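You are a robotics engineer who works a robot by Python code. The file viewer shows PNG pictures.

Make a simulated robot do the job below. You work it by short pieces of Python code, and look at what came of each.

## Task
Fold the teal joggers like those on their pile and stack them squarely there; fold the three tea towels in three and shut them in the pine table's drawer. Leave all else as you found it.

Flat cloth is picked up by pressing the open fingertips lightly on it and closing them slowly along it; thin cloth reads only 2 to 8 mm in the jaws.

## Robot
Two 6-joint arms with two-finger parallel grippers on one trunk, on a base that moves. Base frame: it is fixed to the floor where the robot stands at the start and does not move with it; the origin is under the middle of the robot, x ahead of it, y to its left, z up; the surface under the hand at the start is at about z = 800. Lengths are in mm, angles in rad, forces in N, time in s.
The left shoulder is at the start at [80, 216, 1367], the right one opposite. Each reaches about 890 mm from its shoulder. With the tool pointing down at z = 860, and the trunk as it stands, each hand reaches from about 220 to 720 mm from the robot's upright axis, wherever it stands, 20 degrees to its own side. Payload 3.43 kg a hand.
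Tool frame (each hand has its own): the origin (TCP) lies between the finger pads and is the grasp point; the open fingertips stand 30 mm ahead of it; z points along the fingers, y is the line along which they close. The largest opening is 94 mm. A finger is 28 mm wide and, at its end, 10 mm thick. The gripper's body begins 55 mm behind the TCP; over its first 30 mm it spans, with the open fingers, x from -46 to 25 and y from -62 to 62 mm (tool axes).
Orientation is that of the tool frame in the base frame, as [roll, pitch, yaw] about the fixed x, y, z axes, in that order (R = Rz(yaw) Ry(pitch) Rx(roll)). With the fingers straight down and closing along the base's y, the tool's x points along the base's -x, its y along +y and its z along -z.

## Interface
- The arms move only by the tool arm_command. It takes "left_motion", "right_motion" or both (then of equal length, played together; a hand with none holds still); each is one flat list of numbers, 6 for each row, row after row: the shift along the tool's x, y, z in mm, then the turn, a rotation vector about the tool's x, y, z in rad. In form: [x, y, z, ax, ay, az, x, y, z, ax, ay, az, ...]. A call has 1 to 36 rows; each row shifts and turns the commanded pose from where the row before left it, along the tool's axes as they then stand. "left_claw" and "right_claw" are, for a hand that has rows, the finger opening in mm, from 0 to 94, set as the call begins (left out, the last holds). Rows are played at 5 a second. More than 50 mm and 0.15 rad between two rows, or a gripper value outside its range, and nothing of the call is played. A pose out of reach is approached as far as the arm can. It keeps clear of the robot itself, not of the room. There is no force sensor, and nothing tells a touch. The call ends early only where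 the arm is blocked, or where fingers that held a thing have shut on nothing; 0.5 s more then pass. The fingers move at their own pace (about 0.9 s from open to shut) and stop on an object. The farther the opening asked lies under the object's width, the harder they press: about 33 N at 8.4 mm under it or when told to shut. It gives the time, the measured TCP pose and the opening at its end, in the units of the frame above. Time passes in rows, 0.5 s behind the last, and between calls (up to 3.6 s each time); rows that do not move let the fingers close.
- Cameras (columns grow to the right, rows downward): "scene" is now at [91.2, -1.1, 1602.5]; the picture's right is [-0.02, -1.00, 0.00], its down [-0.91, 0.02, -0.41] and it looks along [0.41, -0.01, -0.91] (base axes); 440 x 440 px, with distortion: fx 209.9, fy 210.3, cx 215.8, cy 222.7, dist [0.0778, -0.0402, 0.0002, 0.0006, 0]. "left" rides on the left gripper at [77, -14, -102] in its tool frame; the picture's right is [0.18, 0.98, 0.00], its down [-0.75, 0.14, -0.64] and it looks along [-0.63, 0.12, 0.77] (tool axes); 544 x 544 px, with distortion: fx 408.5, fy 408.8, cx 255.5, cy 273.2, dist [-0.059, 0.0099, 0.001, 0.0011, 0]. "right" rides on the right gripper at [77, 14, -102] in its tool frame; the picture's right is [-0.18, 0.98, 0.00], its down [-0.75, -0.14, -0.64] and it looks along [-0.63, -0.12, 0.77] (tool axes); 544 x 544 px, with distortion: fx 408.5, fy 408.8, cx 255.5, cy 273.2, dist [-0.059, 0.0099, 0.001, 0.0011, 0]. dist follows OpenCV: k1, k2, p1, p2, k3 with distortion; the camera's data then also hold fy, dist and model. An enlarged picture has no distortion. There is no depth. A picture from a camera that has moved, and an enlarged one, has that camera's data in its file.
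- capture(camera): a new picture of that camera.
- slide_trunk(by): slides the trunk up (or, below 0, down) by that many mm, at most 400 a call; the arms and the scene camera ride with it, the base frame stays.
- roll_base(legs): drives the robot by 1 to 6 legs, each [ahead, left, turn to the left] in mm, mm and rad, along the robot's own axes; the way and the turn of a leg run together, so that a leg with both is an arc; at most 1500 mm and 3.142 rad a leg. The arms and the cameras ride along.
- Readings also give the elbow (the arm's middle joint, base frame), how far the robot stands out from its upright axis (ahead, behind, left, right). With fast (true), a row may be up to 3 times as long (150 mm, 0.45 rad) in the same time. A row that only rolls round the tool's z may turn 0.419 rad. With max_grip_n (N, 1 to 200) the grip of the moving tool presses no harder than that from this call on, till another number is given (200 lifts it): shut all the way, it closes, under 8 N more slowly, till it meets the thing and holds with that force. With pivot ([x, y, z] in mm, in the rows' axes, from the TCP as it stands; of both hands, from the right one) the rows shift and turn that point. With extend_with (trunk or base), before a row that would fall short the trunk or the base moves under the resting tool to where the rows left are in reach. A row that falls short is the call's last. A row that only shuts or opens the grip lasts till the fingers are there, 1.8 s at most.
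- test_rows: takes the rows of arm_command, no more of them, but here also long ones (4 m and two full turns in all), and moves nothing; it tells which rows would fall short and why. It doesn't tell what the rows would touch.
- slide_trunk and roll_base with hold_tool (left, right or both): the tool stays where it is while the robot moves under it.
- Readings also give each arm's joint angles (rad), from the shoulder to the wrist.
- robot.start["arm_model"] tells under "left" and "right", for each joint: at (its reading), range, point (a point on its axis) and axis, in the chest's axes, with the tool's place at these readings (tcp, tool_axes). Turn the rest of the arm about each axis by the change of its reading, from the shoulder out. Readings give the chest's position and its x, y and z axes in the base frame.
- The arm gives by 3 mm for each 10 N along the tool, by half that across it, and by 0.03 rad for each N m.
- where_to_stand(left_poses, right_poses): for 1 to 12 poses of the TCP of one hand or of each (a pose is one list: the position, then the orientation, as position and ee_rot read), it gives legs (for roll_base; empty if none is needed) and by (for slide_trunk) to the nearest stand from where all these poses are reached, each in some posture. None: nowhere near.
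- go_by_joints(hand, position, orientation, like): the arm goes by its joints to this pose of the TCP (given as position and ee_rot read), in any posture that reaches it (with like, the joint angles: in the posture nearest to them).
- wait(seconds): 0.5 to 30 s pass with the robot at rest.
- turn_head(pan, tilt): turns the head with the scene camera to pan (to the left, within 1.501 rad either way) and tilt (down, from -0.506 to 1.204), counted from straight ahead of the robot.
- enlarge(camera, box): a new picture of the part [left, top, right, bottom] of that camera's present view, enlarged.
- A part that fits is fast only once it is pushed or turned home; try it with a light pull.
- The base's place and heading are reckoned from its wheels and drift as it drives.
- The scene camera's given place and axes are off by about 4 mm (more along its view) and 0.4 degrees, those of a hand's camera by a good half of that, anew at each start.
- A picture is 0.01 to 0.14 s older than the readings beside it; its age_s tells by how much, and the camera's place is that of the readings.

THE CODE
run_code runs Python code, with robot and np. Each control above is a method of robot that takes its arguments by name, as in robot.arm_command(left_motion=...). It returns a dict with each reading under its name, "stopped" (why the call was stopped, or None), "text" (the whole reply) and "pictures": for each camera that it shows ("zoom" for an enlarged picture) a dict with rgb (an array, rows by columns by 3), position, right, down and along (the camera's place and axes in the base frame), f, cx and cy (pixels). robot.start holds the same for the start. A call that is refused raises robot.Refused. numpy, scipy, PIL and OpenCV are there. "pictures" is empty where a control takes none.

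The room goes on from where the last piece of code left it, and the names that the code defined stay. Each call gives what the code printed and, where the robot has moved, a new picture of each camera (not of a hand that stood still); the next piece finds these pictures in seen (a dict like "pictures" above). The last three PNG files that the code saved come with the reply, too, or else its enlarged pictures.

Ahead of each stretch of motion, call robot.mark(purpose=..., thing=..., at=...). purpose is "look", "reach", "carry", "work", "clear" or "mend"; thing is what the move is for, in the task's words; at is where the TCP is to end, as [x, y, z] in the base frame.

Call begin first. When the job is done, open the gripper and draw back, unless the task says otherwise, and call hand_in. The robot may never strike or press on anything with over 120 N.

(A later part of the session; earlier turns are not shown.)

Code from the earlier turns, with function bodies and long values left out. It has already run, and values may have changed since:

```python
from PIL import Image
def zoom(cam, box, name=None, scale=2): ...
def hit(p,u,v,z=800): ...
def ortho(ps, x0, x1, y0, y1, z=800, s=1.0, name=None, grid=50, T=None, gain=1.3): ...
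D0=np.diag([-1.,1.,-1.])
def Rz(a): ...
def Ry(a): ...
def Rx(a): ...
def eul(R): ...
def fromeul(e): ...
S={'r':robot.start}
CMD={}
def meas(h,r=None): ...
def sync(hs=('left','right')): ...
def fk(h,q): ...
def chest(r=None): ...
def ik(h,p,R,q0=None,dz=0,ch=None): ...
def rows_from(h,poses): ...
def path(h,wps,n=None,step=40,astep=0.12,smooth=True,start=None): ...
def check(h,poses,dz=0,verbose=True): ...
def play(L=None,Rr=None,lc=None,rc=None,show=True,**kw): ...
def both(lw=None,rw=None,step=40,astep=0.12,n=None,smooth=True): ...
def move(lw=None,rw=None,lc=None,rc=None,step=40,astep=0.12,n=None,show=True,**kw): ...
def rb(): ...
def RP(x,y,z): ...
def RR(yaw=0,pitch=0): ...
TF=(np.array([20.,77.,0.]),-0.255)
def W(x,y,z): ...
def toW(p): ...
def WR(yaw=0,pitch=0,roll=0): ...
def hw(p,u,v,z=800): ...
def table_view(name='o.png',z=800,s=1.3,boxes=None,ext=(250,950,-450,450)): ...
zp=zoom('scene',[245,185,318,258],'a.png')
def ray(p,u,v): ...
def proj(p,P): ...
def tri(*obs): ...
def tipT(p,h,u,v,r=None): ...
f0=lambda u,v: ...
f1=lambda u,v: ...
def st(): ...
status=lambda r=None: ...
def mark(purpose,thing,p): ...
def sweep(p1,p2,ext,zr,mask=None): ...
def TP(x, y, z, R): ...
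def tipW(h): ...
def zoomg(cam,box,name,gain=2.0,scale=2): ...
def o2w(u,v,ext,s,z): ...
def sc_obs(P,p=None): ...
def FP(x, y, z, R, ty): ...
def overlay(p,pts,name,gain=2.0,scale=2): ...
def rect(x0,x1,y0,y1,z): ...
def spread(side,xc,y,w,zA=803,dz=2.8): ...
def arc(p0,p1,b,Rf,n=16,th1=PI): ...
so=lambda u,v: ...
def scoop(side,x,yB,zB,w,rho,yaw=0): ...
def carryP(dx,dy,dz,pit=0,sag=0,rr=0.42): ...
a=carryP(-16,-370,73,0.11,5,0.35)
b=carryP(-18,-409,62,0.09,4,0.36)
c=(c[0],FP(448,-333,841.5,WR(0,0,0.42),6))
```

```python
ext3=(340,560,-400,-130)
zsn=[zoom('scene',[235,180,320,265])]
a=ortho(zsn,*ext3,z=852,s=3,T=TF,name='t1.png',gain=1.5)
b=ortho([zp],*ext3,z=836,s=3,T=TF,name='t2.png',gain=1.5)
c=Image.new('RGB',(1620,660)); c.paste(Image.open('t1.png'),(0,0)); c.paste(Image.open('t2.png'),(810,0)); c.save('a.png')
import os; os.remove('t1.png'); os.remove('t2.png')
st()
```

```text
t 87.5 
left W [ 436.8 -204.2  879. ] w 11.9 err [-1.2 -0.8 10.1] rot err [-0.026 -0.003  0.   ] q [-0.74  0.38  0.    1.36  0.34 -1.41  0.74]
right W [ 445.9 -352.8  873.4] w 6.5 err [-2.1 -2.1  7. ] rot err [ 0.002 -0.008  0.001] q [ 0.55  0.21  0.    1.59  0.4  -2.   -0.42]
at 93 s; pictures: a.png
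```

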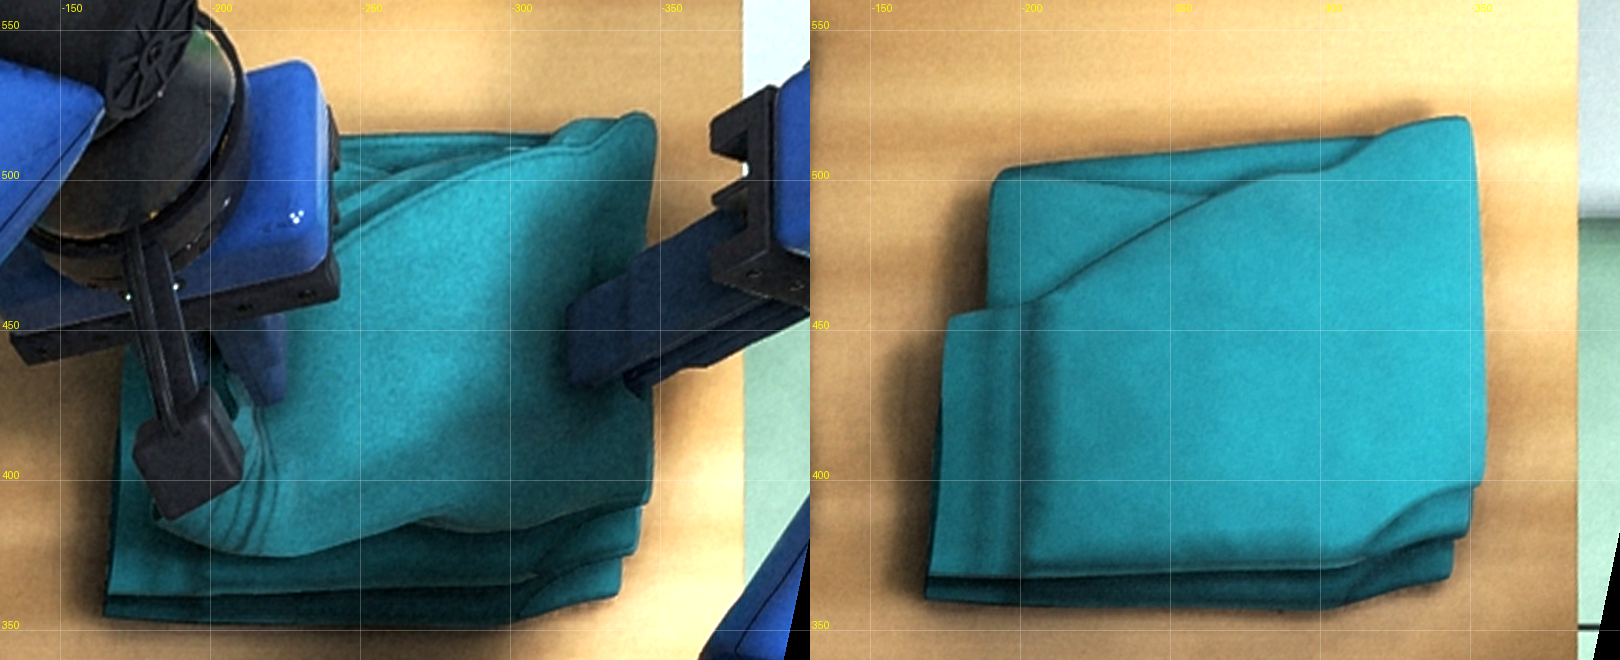

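```python
def shift(h,dx=0,dy=0,dz=0,base=None):
    p,R=base or CMD[h]; return (p+Rz(TF[1])@np.array([dx,dy,dz],float),R)
mark('carry','teal joggers',shift('right',-6,-2,9)[0])
move([shift('left',0,0,19),shift('left',-6,-2,19),shift('left',-6,-2,13)],[(shift('right',0,0,17)[0],WR(0,0.02,0.39)),(shift('right',-6,-2,17)[0],WR(0,0.02,0.39)),(shift('right',-6,-2,11)[0],WR(0,0.01,0.39))],step=8)
mark('clear','teal joggers',W(440,-420,910))
play([shift('left',0,0,2),shift('left',0,0,4)],[shift('right',0,0,2),shift('right',0,0,4)],lc=28,rc=22,max_grip_n=200,show=False)
move([shift('left',0,16,10),shift('left',0,40,45),TP(470,-60,895,WR(0,0.15,-0.15))],[(shift('right',0,-16,10)[0],WR(0,0.05,0.36)),(shift('right',0,-40,35)[0],WR(0,0.15,0.25)),TP(420,-450,885,WR(0,0.2,0.1))],step=25)
z=zoom('scene',[235,180,320,265],'a.png')
ortho([z],*ext3,z=856,s=3,T=TF,name='b.png',gain=1.5);
```

```text
t 95.2 
left W [ 431.4 -205.7  884.3] w 11.2 err [-0.6 -0.3  2.4] rot err [-0.003  0.004 -0.002] q [-0.76  0.37  0.    1.4   0.33 -1.46  0.77]
right W [ 442.2 -354.   877.6] w 5.9 err [ 0.2 -1.3  0.2] rot err [ 0.    -0.001  0.   ] q [ 0.55  0.19  0.    1.66  0.38 -2.01 -0.41]
  unreachable right 0 [ 356. -385.  887.] 3.5 [ 0.56  0.18  0.    1.69  0.37 -2.01 -0.41]
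  unreachable right 1 [ 354. -394.  894.] 2.6 [ 0.58  0.18  0.    1.72  0.36 -2.01 -0.42]
t 98.6 
left W [465.  -55.5 925.4] w 28.1 err [-0.5  0.1  1.1] rot err [-0.004  0.001 -0.002] q [-0.6   0.25  0.    1.76  0.04 -1.8   0.62]
right W [ 414.2 -454.8  909.5] w 22.0 err [ 0.2 -1.9 -4.8] rot err [-0.001 -0.002 -0.002] q [ 0.73  0.14  0.    1.86  0.22 -1.9  -0.63]
at 99 s; pictures: scene, right, left, a.png, b.png
```

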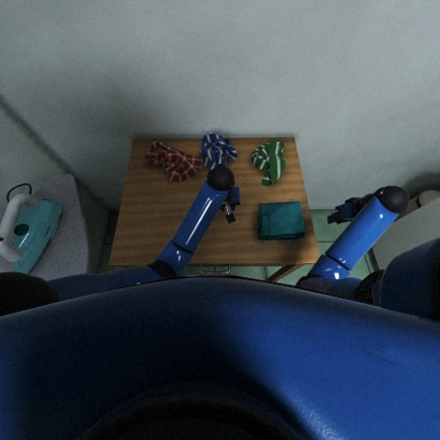

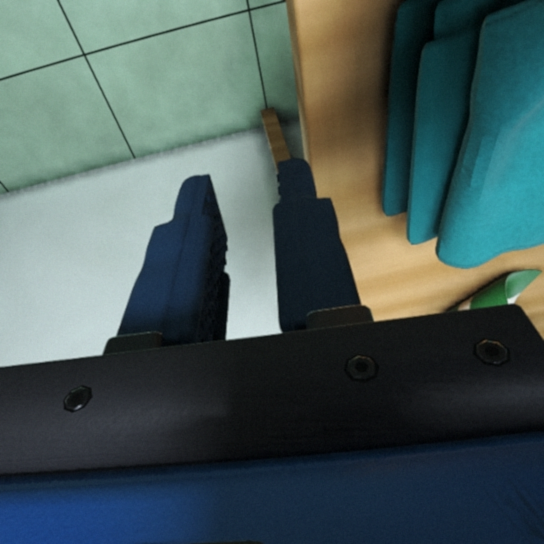

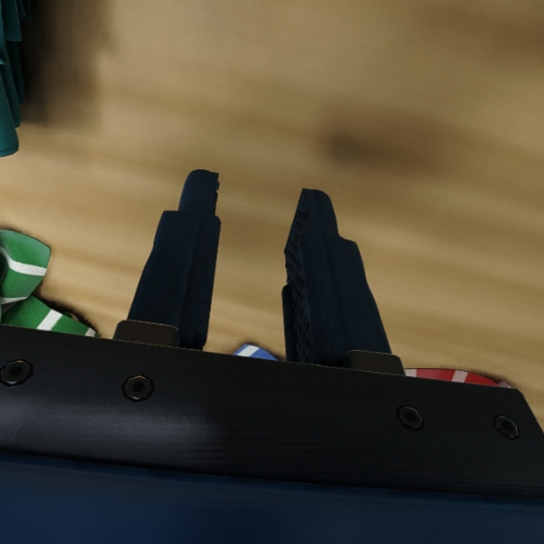

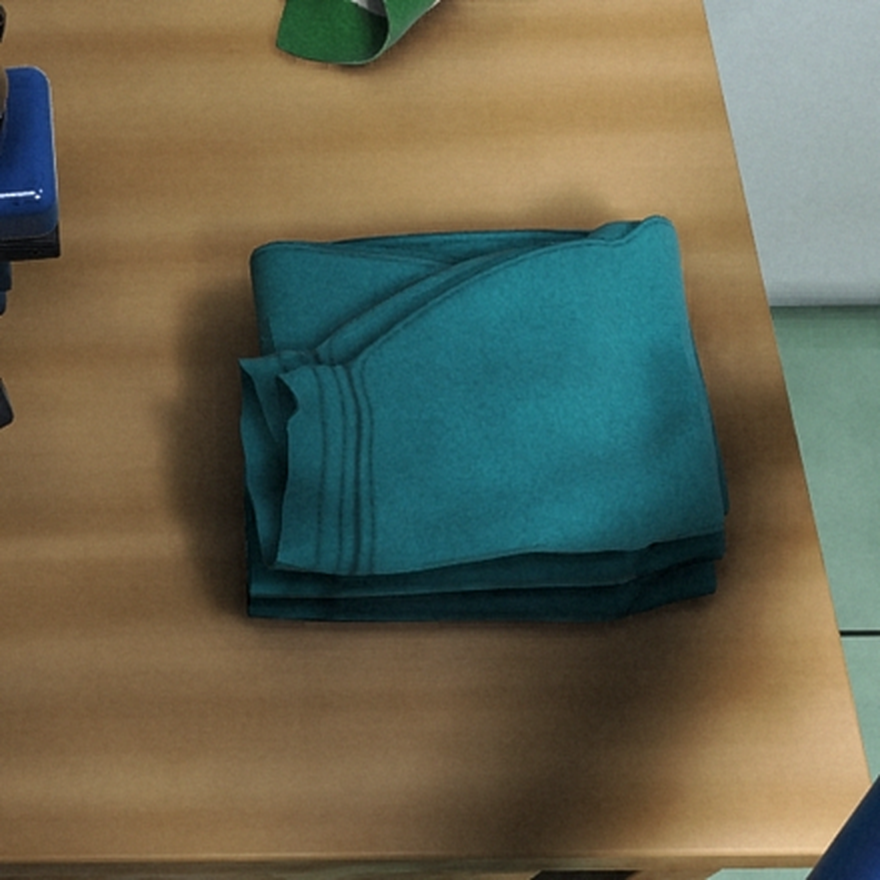

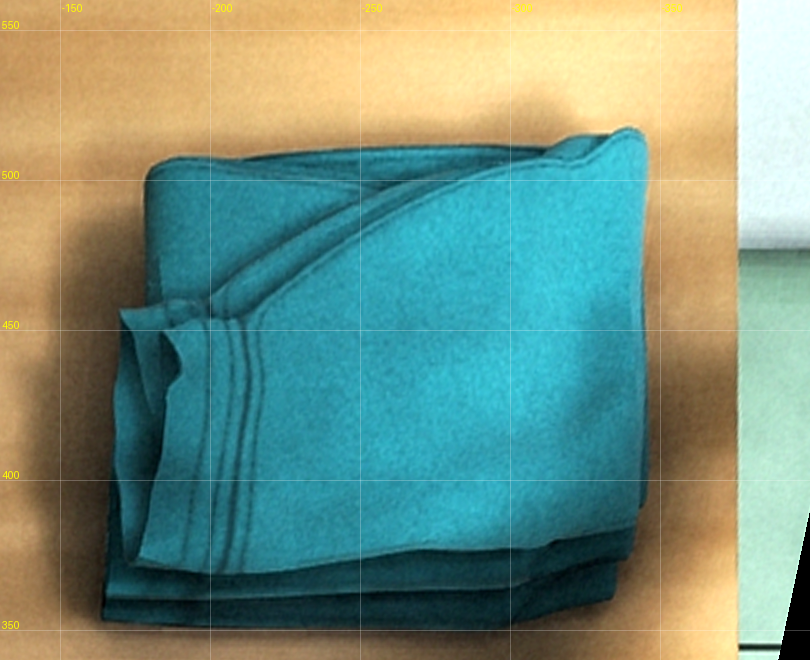

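```python
print(S['r']['text'])
zred=zoomg('scene',[137,125,210,198],'a.png',1.6); zblue=zoomg('scene',[183,118,256,191],'b.png',1.6); zgreen=zoomg('scene',[232,125,305,198],'c.png',1.6)
```

```text
time: 98.6
left_position: [456.0, -94.0, 925.4]
left_ee_rot: [-2.986, 0.148, 2.908]
left_grip_width: 28.1
left_joint angles: [-0.599, 0.251, 0.0, 1.758, 0.044, -1.799, 0.616]
left_elbow: [233.0, 171.0, 1025.0]
right_position: [306.1, -467.6, 909.5]
right_ee_rot: [3.04, 0.201, 2.864]
right_grip_width: 22.0
right_joint angles: [0.73, 0.136, 0.0, 1.861, 0.22, -1.901, -0.632]
right_elbow: [91.0, -223.0, 1012.0]
left joints allow a turn about the tool's z of: [3.491, -2.269]
right joints allow a turn about the tool's z of: [3.491, -2.269]
trunk travel left (down, up): [-698.0, 142.0]
robot x, y, heading: [17.2, 76.7, -0.255]
stands out: [500.0, 360.0, 350.0, 530.0]
chest position: [19.4, 76.1, 1366.4]
chest axes: [[0.969, -0.2472, -0.0003], [0.2472, 0.969, 0.0001], [0.0002, -0.0002, 1.0]]
head pan, tilt: [-0.017, 1.15]
at 99 s; pictures: a.png, b.png, c.png
```

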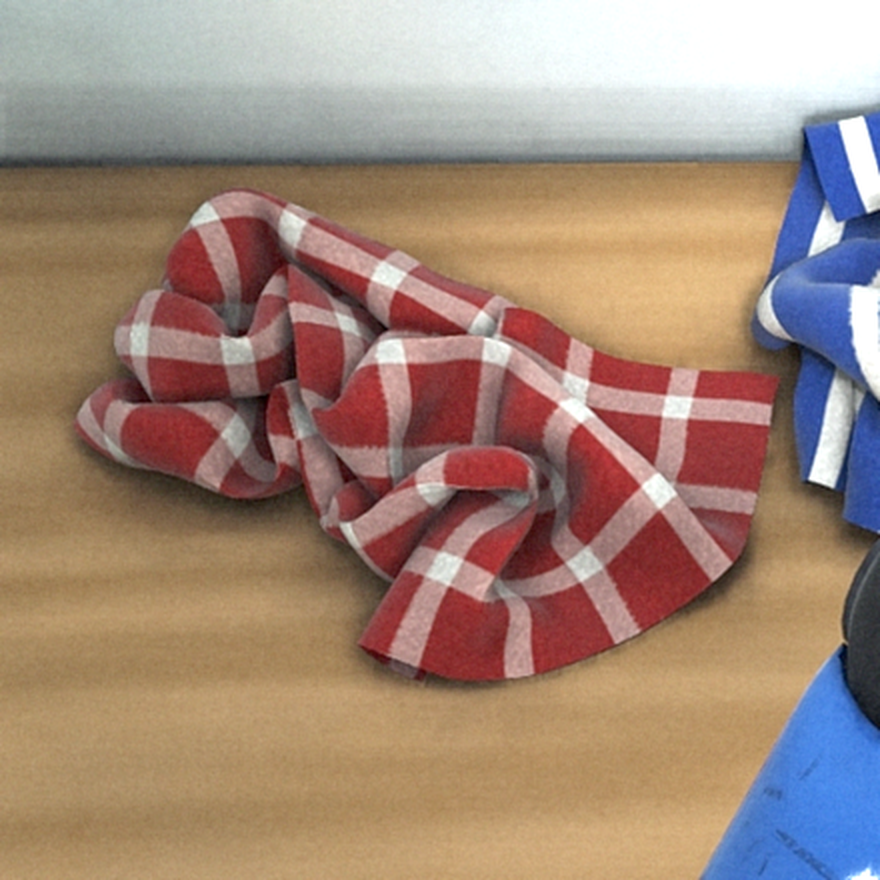

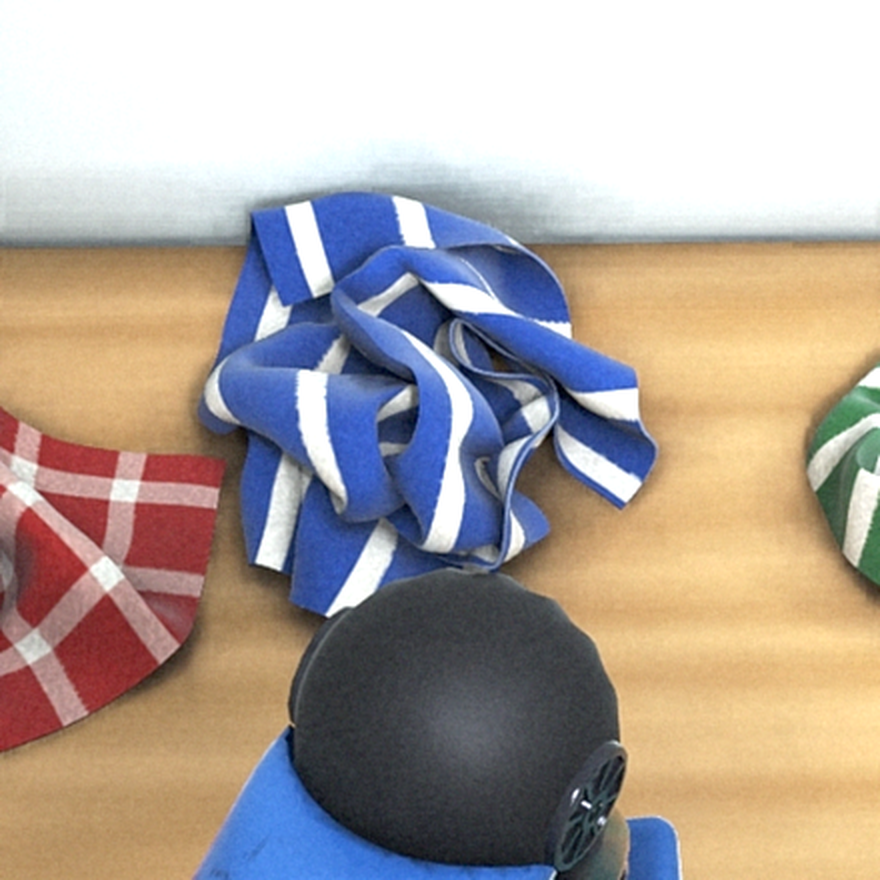

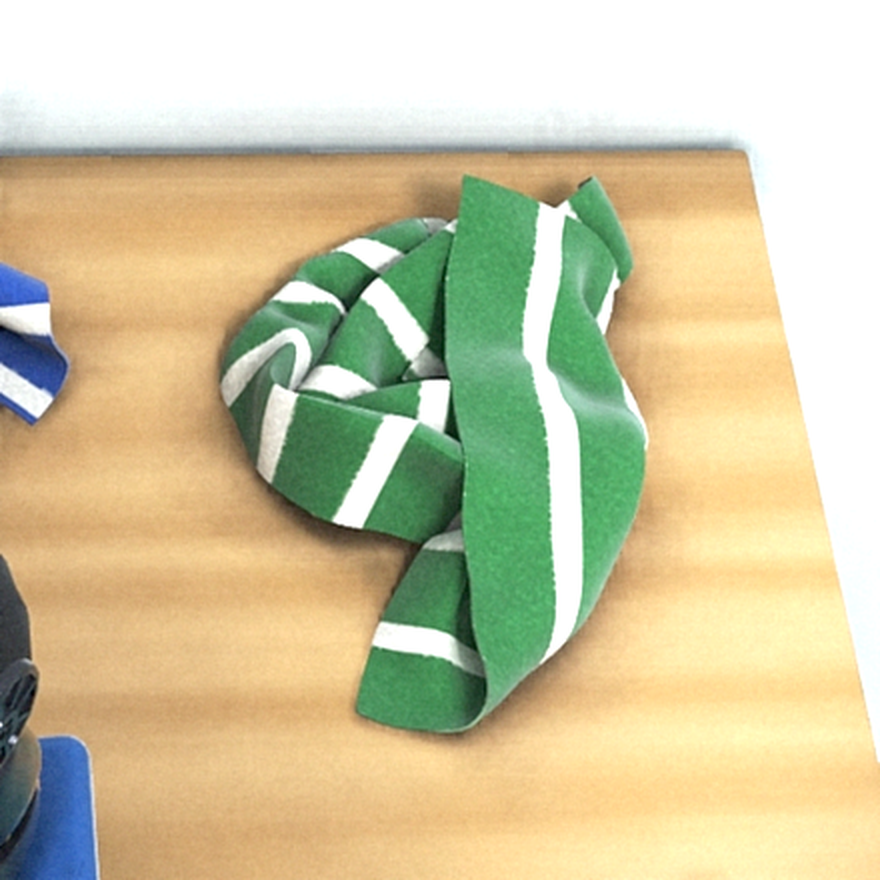

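```python
def WO(az,lean,spin=0): return Rz(TF[1]+az)@Ry(-lean)@Rz(spin)@D0
for nm,(u,v,z) in dict(C2=(357,712,802),long=(420,550,805),short=(440,732,805),C1=(463,176,830),mid=(462,440,835)).items(): print(nm,hw(zgreen,u/2,v/2,z))
for dz in (0,-80,-150):
    for lean in (0.3,0.4,0.5,0.6,0.7):
        q,e,pts=ik('left',*TP(645,-228,808,WO(-0.62,lean)),dz=dz); print(dz,lean,round(e,1),q.round(2),toW(pts[3]).round())
print('pile far left',hw(z,255/2,250/2,850))
```

```text
C2 [ 634.5 -213.2  802. ]
long [ 705.8 -243.8  805. ]
short [ 623.3 -242.1  805. ]
C1 [ 869.6 -273.4  830. ]
mid [ 733.2 -256.   835. ]
0 0.3 38.7 [-0.67  0.97  0.    0.22 -0.02 -0.79  0.06] [ 330.   17. 1193.]
0 0.4 26.6 [-0.67  0.95  0.    0.22 -0.03 -0.71  0.06] [ 327.   18. 1187.]
0 0.5 15.8 [-0.68  0.93  0.    0.22 -0.04 -0.62  0.08] [ 324.   20. 1181.]
0 0.6 6.4 [-0.68  0.91  0.    0.22 -0.06 -0.52  0.09] [ 320.   23. 1173.]
0 0.7 0.0 [-0.68  0.83  0.    0.33 -0.08 -0.46  0.11] [ 306.   33. 1149.]
-80 0.3 10.9 [-0.67  1.09  0.    0.22 -0.02 -0.97  0.05] [ 344.    5. 1152.]
-80 0.4 0.0 [-0.68  0.98  0.    0.42 -0.02 -1.    0.06] [ 330.   16. 1115.]
-80 0.5 0.0 [-0.68  0.83  0.    0.69 -0.03 -1.02  0.06] [ 307.   34. 1068.]
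-80 0.6 0.0 [-0.68  0.73  0.    0.83 -0.04 -0.96  0.06] [ 289.   47. 1042.]
-80 0.7 0.0 [-0.68  0.66  0.    0.92 -0.05 -0.88  0.07] [ 274.   59. 1022.]
-150 0.3 0.0 [-0.67  1.05  0.    0.53 -0.01 -1.28  0.05] [ 339.    9. 1067.]
-150 0.4 0.0 [-0.68  0.91  0.    0.79 -0.02 -1.29  0.05] [ 320.   24. 1022.]
-150 0.5 0.0 [-0.68  0.81  0.    0.94 -0.03 -1.25  0.05] [304.  36. 993.]
-150 0.6 0.0 [-0.68  0.73  0.    1.06 -0.03 -1.19  0.06] [288.  48. 971.]
-150 0.7 0.0 [-0.68  0.66  0.    1.14 -0.04 -1.1   0.06] [274.  59. 952.]
Traceback (most recent call last):
  File "code51", line 6, in <module>
    print('pile far left',hw(z,255/2,250/2,850))
                          ~~^^^^^^^^^^^^^^^^^^^
  File "code6", line 5, in hw
    def hw(p,u,v,z=800): return toW(hit(p,u,v,z)).round(1)
                                    ~~~^^^^^^^^^
  File "code3", line 5, in hit
    d=ray(p,u,v); o=np.array(p['position']); return o+d*(z-o[2])/d[2]
  File "code7", line 3, in ray
    if p.get('dist') is not None:
       ^^^^^
AttributeError: 'int' object has no attribute 'get'
at 99 s; pictures: none, as the robot has not moved
```

```python
def CP(x,y,z,R,tx=0,ty=0):  # pose from any point of the fingertip plane
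    return (W(x,y,z)-30*R[:,2]-tx*R[:,0]-ty*R[:,1],R)
Rg=WO(-0.88,0.72)
for zz_ in (830,800): print(check('left',[CP(643,-234,zz_,Rg,13)]))
mark('reach','green tea towel',CP(643,-234,802,Rg,13)[0])
move([CP(560,-130,880,WO(-0.6,0.5),13),CP(630,-218,832,Rg,13)],None,lc=24)
zl=zoomg('left',[70,0,470,400],'a.png',1.6)
```

```text
(np.float64(3.6525654746060816e-13), array([-0.62526827,  0.80438937,  0.        ,  0.47529483,  0.3056179 ,
       -0.59831198, -0.45245961]))
  unreachable left 0 [ 579. -303.  831.] 9.9 [-0.63  0.88  0.    0.22  0.41 -0.42 -0.57]
(np.float64(9.87046871787923), array([-0.62786795,  0.88419295,  0.        ,  0.21777754,  0.40816829,
       -0.41616281, -0.56996593]))
t 101.3 
left W [ 624.2 -210.8  864.2] w 24.1 err [ 0.5 -0.5  1.1] rot err [ 0.002  0.002 -0.004] q [-0.61  0.66  0.    0.75  0.27 -0.74 -0.41]
right W [ 414.6 -454.8  909. ] w 22.0 err [ 0.6 -1.9 -5.3] rot err [-0.    -0.002 -0.002] q [ 0.73  0.13  0.    1.86  0.22 -1.9  -0.63]
at 101 s; pictures: scene, left, a.png
```

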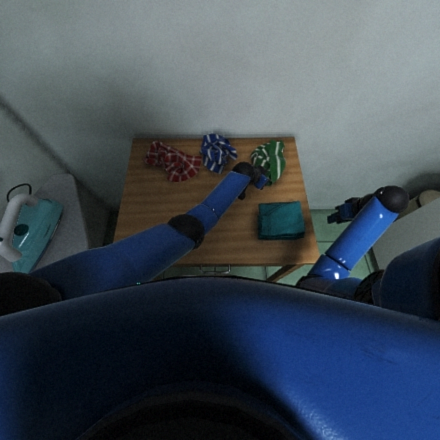

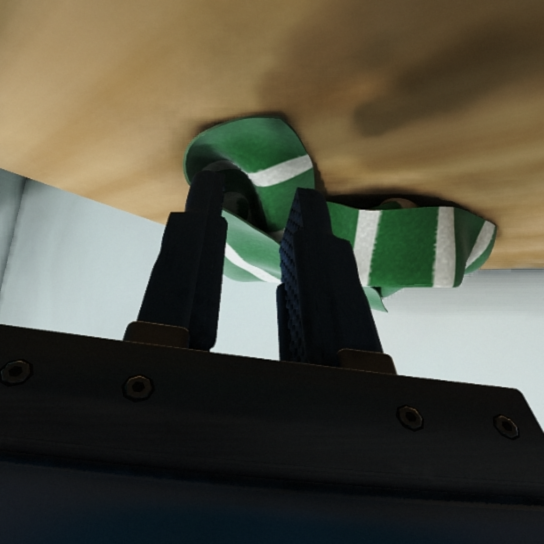

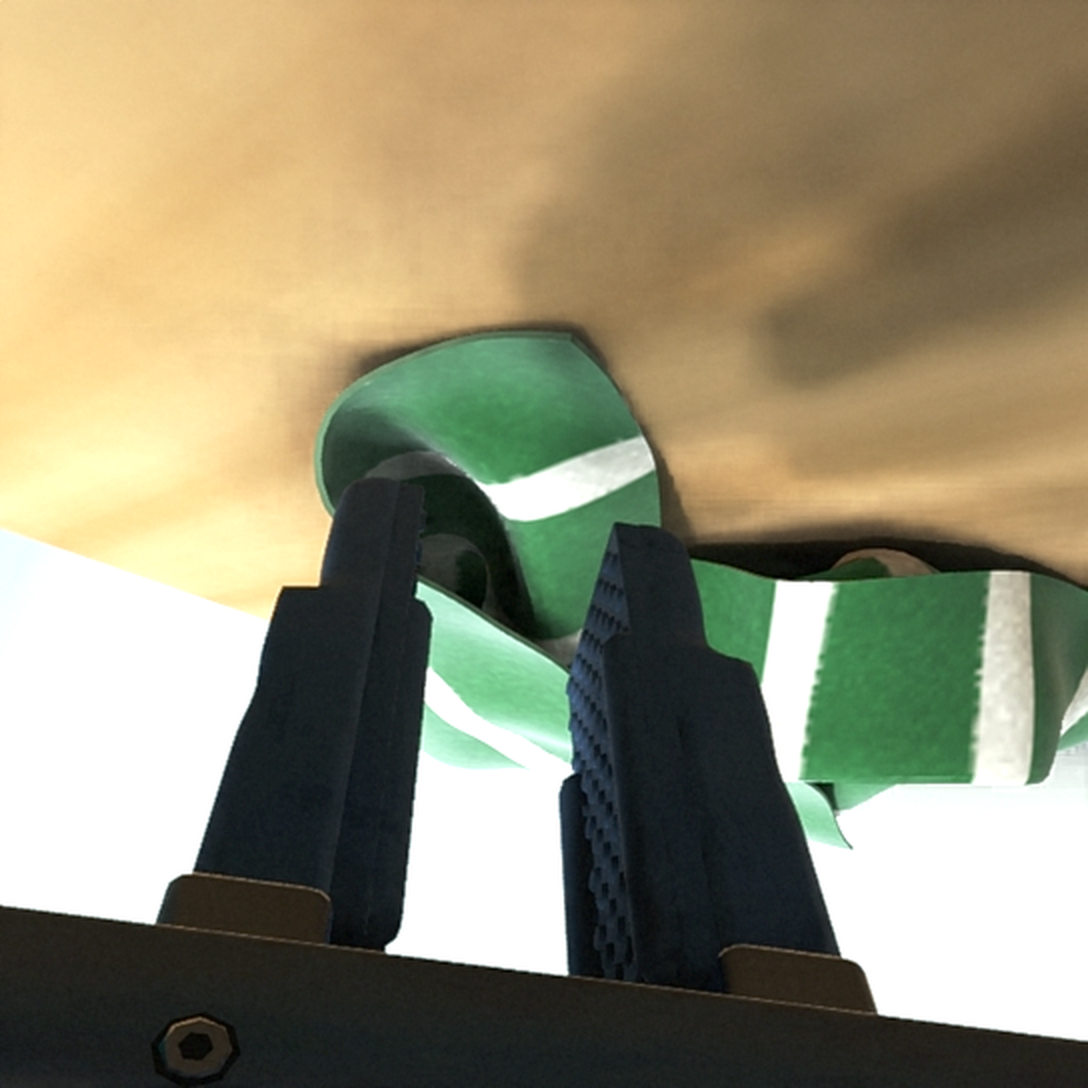

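```python
def resync(h):
    p,R=meas(h); CMD[h]=(p+Rz(TF[1])@np.array([0.3,1.0,-0.7]),R)
resync('right')
print('C2',tri((zl,572/2,335/2),(zgreen,357/2,712/2)),hw(zl,572/2,335/2,802))
print('C1',tri((zl,850/2,848/2),(zgreen,463/2,176/2)))
print('stripe end',tri((zl,650/2,452/2),(zgreen,376/2,636/2)), hw(zl,650/2,452/2,802))
print('short edge',hw(zl,450/2,343/2,803),hw(zl,370/2,378/2,806))
for az,lean in ((-0.7,0.72),(-0.7,0.8),(-0.8,0.8),(-0.62,0.72)):
    print(az,lean,check('left',[CP(643,-231,799,WO(az,lean),13)],verbose=False))
```

```text
C2 (array([ 626.7, -210.1,  813.6]), [0.1, 0.1]) [ 641.1 -223.4  802. ]
C1 (array([ 844.2, -267.2,  853.7]), [2.5, 2.5])
stripe end (array([ 660.1, -220.8,  813.3]), [0.3, 0.3]) [ 678.5 -235.3  802. ]
short edge [ 631.8 -240.   803. ] [ 629.  -255.1  806. ]
-0.7 0.72 (np.float64(5.311619474827934), array([-0.66598202,  0.88000181,  0.        ,  0.21779879,  0.06948019,
       -0.3715183 , -0.0941952 ]))
-0.7 0.8 (np.float64(0.5705826891874178), array([-0.66477134,  0.85533925,  0.        ,  0.21779765,  0.10714293,
       -0.27375021, -0.13146512]))
-0.8 0.8 (np.float64(1.9007922882101902), array([-0.63685799,  0.8564172 ,  0.        ,  0.21778403,  0.41079418,
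       -0.30283159, -0.51179245]))
-0.62 0.72 (np.float64(5.408278036846293), array([-0.68562177,  0.88006977,  0.        ,  0.21780936, -0.10672206,
       -0.37306971,  0.14448086]))
at 101 s; pictures: none, as the robot has not moved
```

```python
Rg=WO(-0.74,0.78)
print(check('left',[CP(638,-228,799.5,Rg,13)]))
mark('reach','green tea towel',CP(638,-228,801,Rg,13)[0])
move([CP(637,-227,815,Rg,13),CP(638,-228,799.5,Rg,13)],None,lc=26,step=12)
zl=zoomg('left',[130,60,390,320],'a.png',1.3)
```

```text
(np.float64(6.563482038802408e-12), array([-0.65506646,  0.76937602,  0.        ,  0.40798359,  0.16201401,
       -0.40330175, -0.21348577]))
t 102.7 
left W [ 628.2 -220.4  831.8] w 27.2 err [-1.  -0.4  1.8] rot err [-0.002 -0.     0.002] q [-0.66  0.77  0.    0.42  0.15 -0.41 -0.2 ]
right W [ 413.7 -454.1  910. ] w 22.0 err [-1.2 -0.3  1.7] rot err [-0.001 -0.001 -0.   ] q [ 0.73  0.13  0.    1.86  0.22 -1.9  -0.63]
at 103 s; pictures: scene, left, a.png
```

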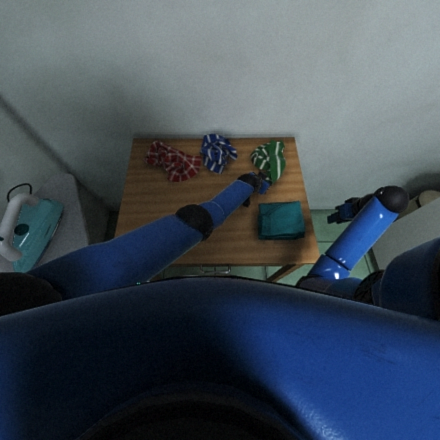

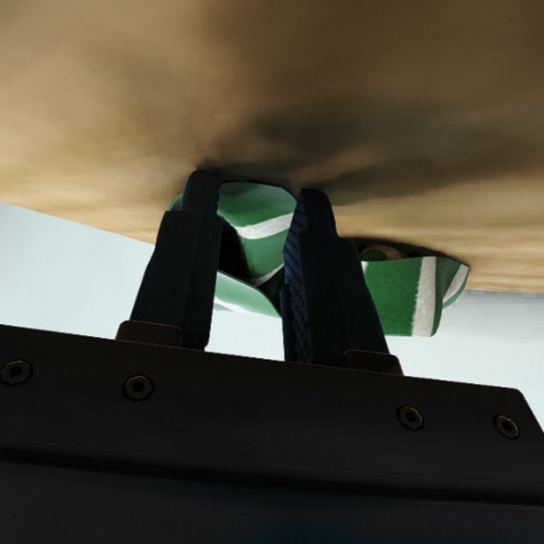

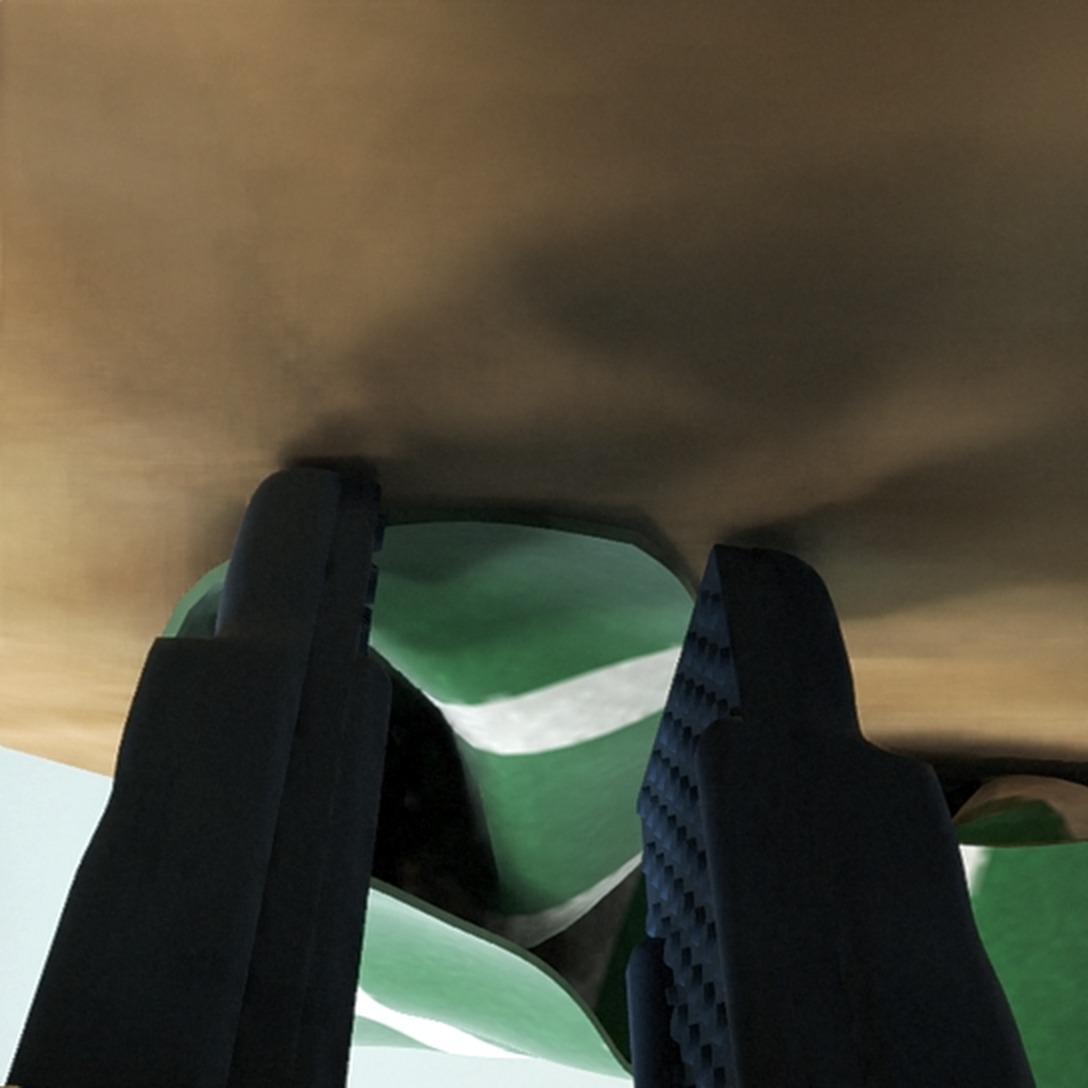

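```python
zl2=zl
zg2=zoomg('scene',[232,140,305,213],'b.png',1.6)
print('C2 now, z=802/808:',hw(zl2,635/2,543/2,802),hw(zl2,635/2,543/2,808), tri((zl2,635/2,543/2),(zgreen,357/2,712/2)))
print('stripe',tri((zl2,680/2,675/2),(zgreen,385/2,637/2)))
print('cam',toW(zl2['position']),'tips',[toW(meas('left')[0]+meas('left')[1]@np.array([13,s*15,30])).round(1) for s in (-1,1)])
```

```text
C2 now, z=802/808: [ 646.  -225.5  802. ] [ 630.5 -215.4  808. ] (array([ 628.4, -212.3,  809.4]), [1.4, 1.4])
stripe (array([ 660.7, -226. ,  810.6]), [1.7, 1.7])
cam [ 524.39669075 -146.0459884   849.1       ] tips [array([ 626.9, -239.5,  801.4]), array([ 647.1, -217.3,  801.3])]
at 103 s; pictures: b.png
```

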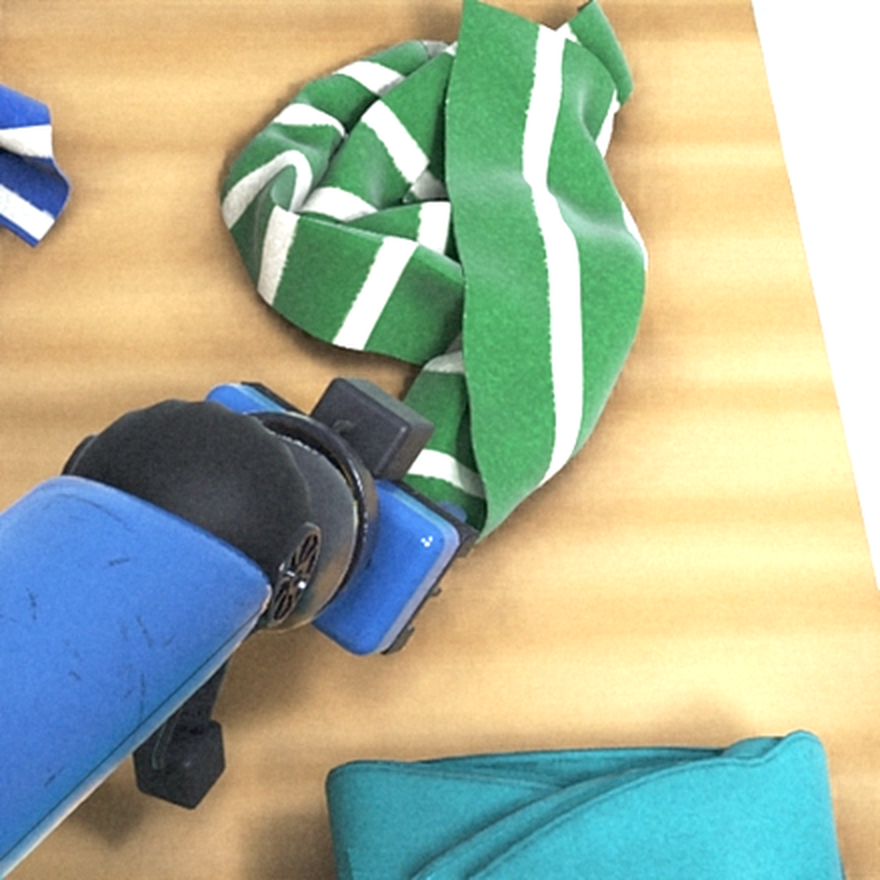

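```python
Rg=WO(-0.74,0.86)
print(check('left',[CP(649,-238,799,Rg,13)]))
if check('left',[CP(649,-238,799,Rg,13)])[0]<1:
    mark('reach','green tea towel',CP(649,-238,801,Rg,13)[0])
    move([CP(639,-229,816,Rg,13),CP(649,-238,815,Rg,13),CP(649,-238,799,Rg,13)],None,step=10)
    zl=zoomg('left',[130,60,390,320],'a.png',1.3)
    mark('work','green tea towel',CMD['left'][0])
    play([CMD['left']]*2,None,lc=0,max_grip_n=10)
    zl=zoomg('left',[130,60,390,320],'b.png',1.3)
```

```text
unreachable left 0 [ 580. -305.  828.] 7.4 [-0.66  0.84  0.    0.22  0.32 -0.21 -0.37]
(np.float64(7.392847693491815), array([-0.65625298,  0.84249714,  0.        ,  0.21779679,  0.31765157,
       -0.21002656, -0.36917137]))
  unreachable left 0 [ 580. -305.  828.] 7.4 [-0.66  0.84  0.    0.22  0.32 -0.21 -0.37]
at 103 s; pictures: none, as the robot has not moved
```

```python
def trunk(by,hold=None):
    r=robot.slide_trunk(by=by,hold_tool=hold) if hold else robot.slide_trunk(by=by)
    S['r']=r
    for h in ('left','right'): resync(h)
    if r['stopped']: print('STOPPED',r['text'])
    print('chest z',r['chest position'][2]); return r
Rg=WO(-0.74,0.72)
mark('reach','green tea towel',CP(650,-239,801,Rg,13)[0])
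move([CP(638,-228,818,Rg,13)],None,step=15,show=False)
trunk(-60,'left')
move([CP(650,-239,816,Rg,13),CP(650,-239,799,Rg,13)],None,step=10)
zl=zoomg('left',[130,60,390,320],'a.png',1.3)
```

```text
chest z 1306.1
t 107.1 
left W [ 642.8 -233.8  833.8] w 25.9 err [ 0.2 -1.6  3.7] rot err [-0.009 -0.005  0.002] q [-0.66  0.76  0.    0.67  0.09 -0.7  -0.13]
right W [ 414.2 -454.3  849.9] w 22.0 err [-0.2 -1.2  0.4] rot err [-0.001  0.    -0.   ] q [ 0.73  0.14  0.    1.86  0.22 -1.9  -0.63]
at 107 s; pictures: scene, right, left, a.png
```

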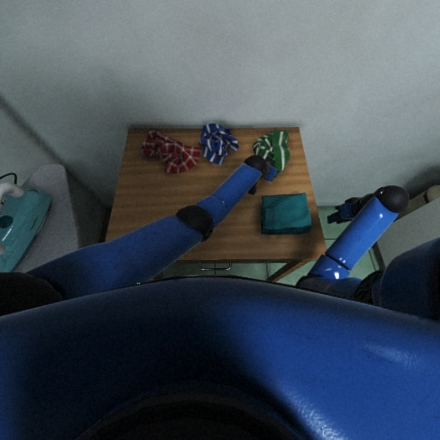

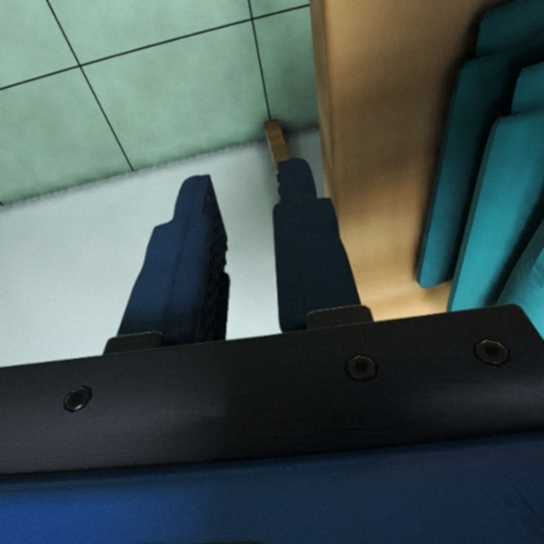

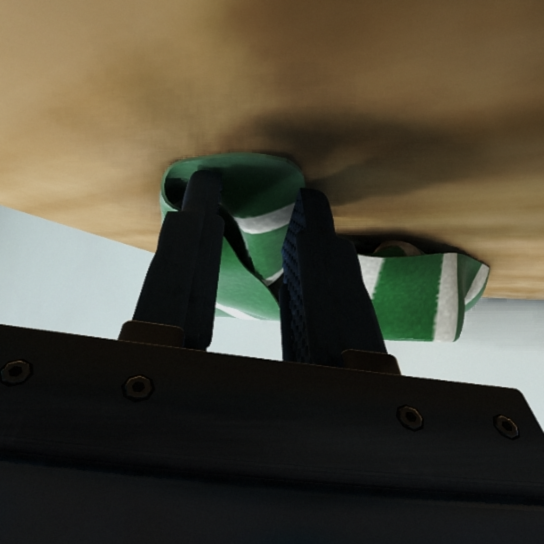

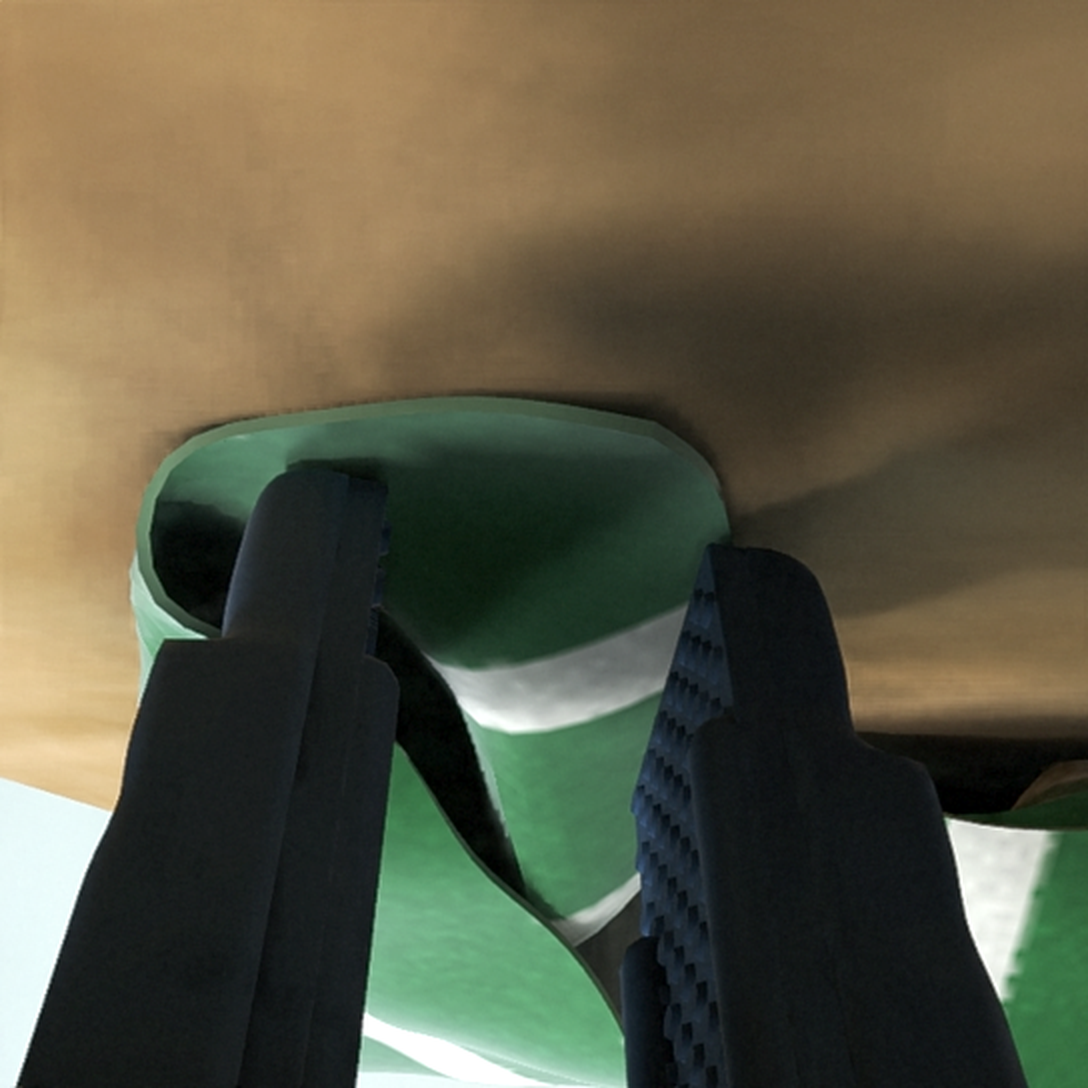

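```python
mark('work','green tea towel',CMD['left'][0])
play([shift('left',0,0,0.7)]*2,None,lc=0,max_grip_n=10)
zl=zoomg('left',[130,60,390,320],'b.png',1.3)
```

```text
t 109.3 
left W [ 643.  -233.4  834. ] w 2.3 err [ 0.3 -1.1  3.2] rot err [-0.013 -0.008 -0.002] q [-0.66  0.75  0.    0.68  0.09 -0.7  -0.14]
right W [ 414.2 -454.4  849.8] w 22.0 err [-0.2 -1.3  0.3] rot err [-0.001  0.    -0.   ] q [ 0.73  0.14  0.    1.86  0.22 -1.9  -0.63]
at 109 s; pictures: scene, left, b.png
```

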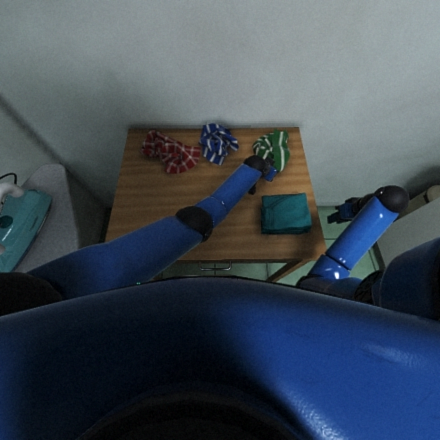

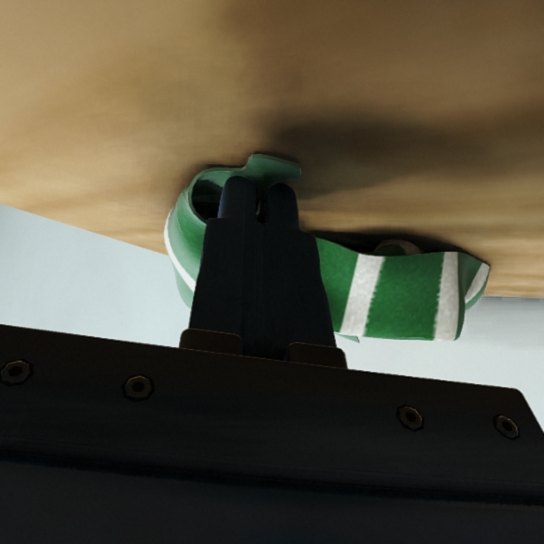

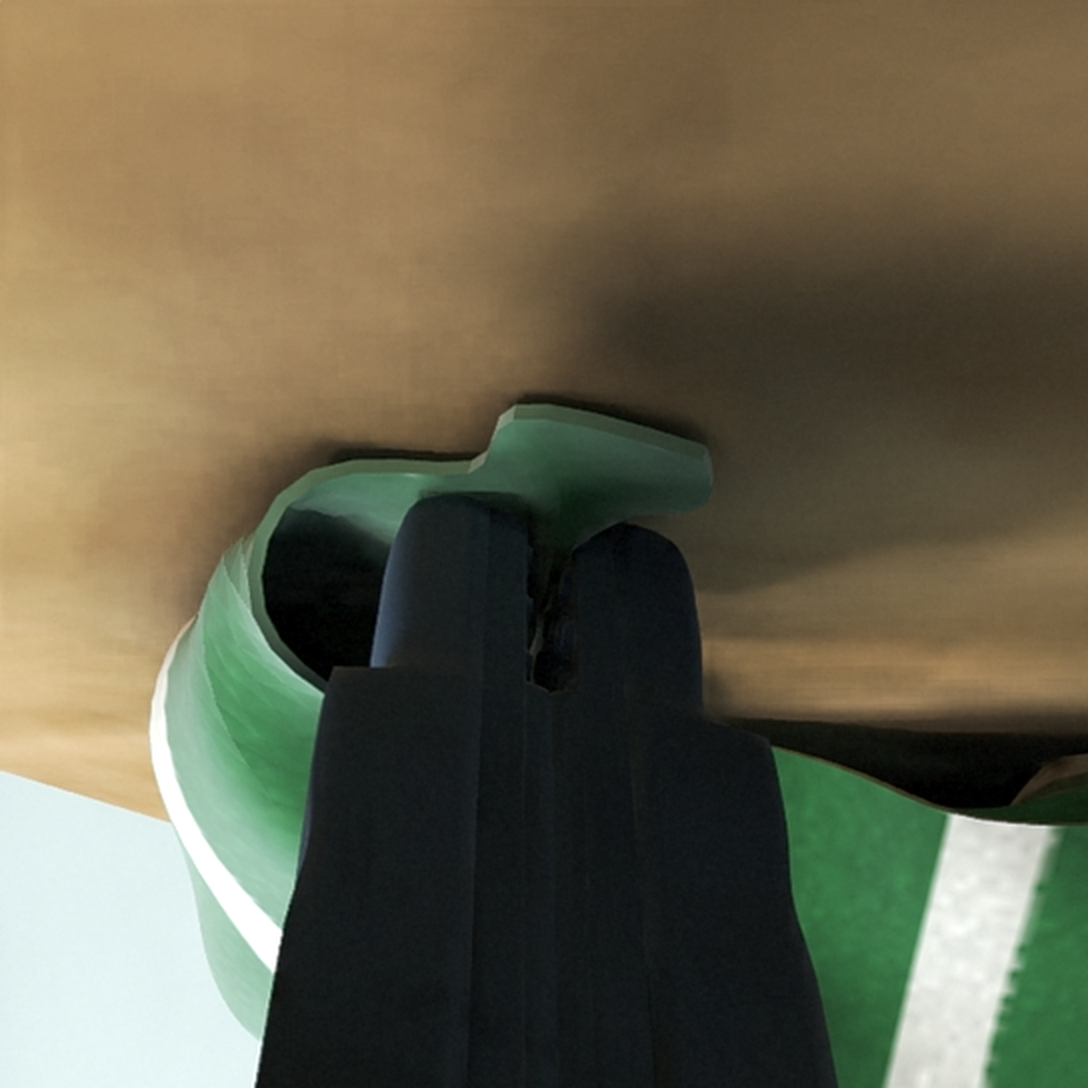

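```python
mark('carry','green tea towel',W(440,100,850))
move([CP(648,-232,815,Rg,13),CP(600,-125,822,WO(-0.74,0.55),13),CP(440,100,825,WO(-0.74,0.3),13)],None,lc=0,max_grip_n=25,step=30)
zs,raw=table_view(ext=(300,930,-420,420),s=1.4,z=815,boxes=[[100,100,340,340],[180,120,300,240]])
```

```text
t 113.1 
left W [442.7  96.8 856.4] w 2.0 err [ 0.1 -0.8 -1.1] rot err [-0.007 -0.003 -0.004] q [-0.24 -0.03  0.    2.06  0.15 -1.76 -0.46]
right W [ 414.5 -454.4  849.7] w 22.0 err [ 0.1 -1.3  0.2] rot err [0. 0. 0.] q [ 0.73  0.14  0.    1.86  0.22 -1.9  -0.63]
at 113 s; pictures: scene, left, o.png
```

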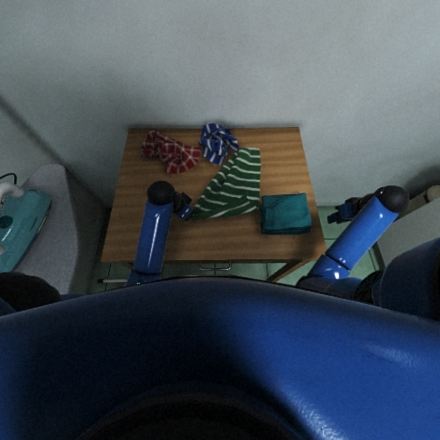

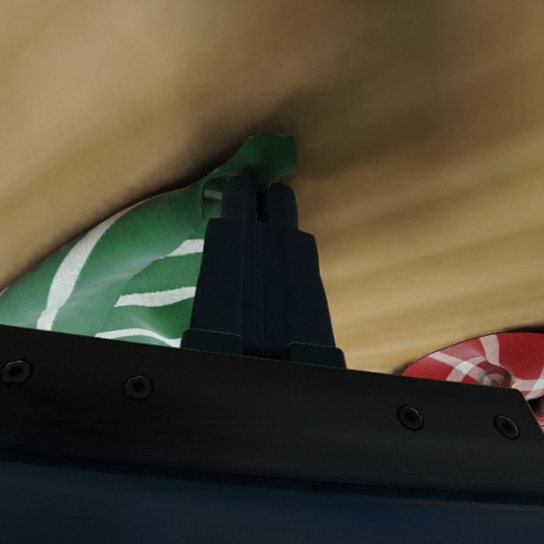

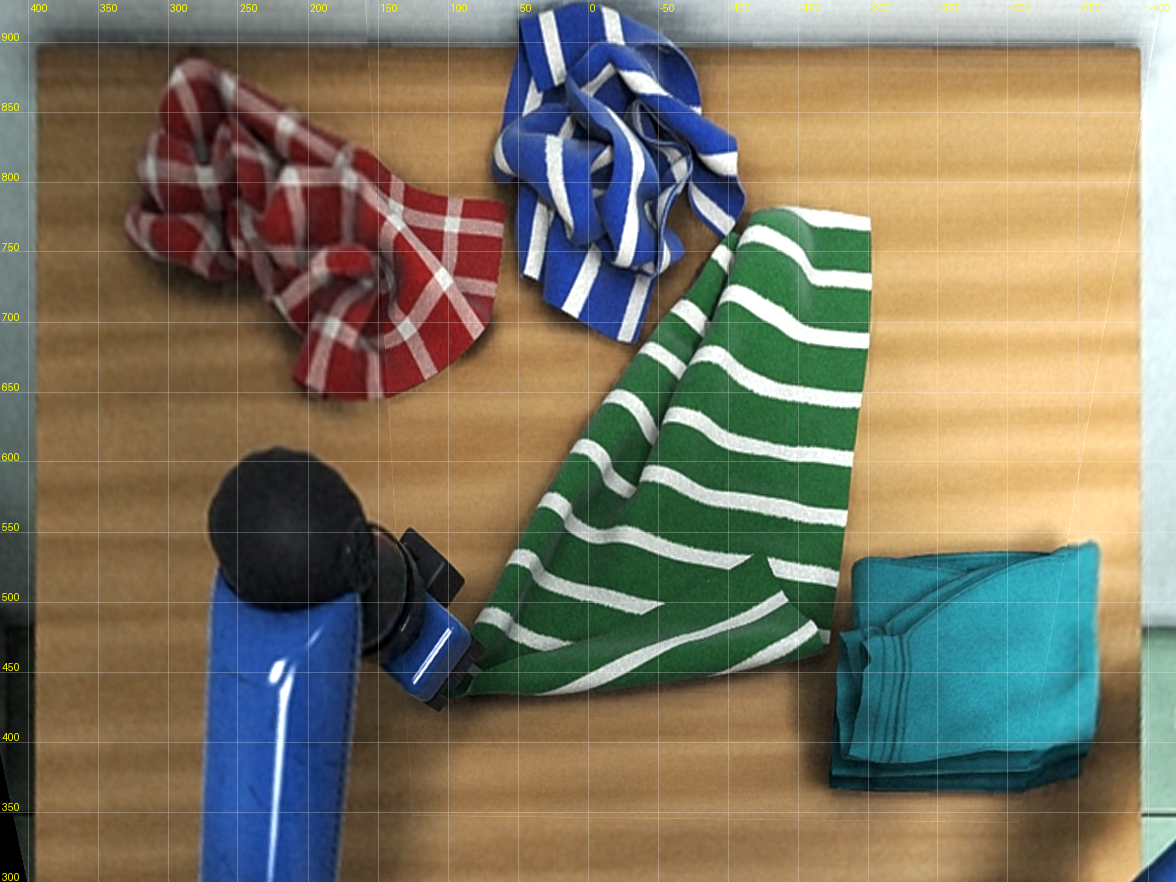

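```python
zg=zoomg('scene',[205,160,278,233],'a.png',1.8)
mark('reach','green tea towel',W(520,-125,900))
trunk(60,'left')
move(None,[TP(440,-330,900,WO(0.2,0.22)),TP(500,-135,870,WO(0.0,0.15))],rc=40,max_grip_n=200)
zr=zoomg('right',[60,0,480,420],'b.png',1.8)
```

```text
chest z 1366.7
t 117.4 
left W [442.6  96.7 855.9] w 2.0 err [ 0.1 -0.8  1.1] rot err [-0.001  0.002 -0.001] q [-0.24 -0.07  0.    1.91  0.15 -1.57 -0.49]
right W [ 494.6 -135.3  901.3] w 40.0 err [-0.9 -0.3  1.6] rot err [-0.001 -0.002  0.001] q [-0.2   0.13  0.    1.84 -0.03 -1.83  0.19]
at 117 s; pictures: scene, right, a.png, b.png
```

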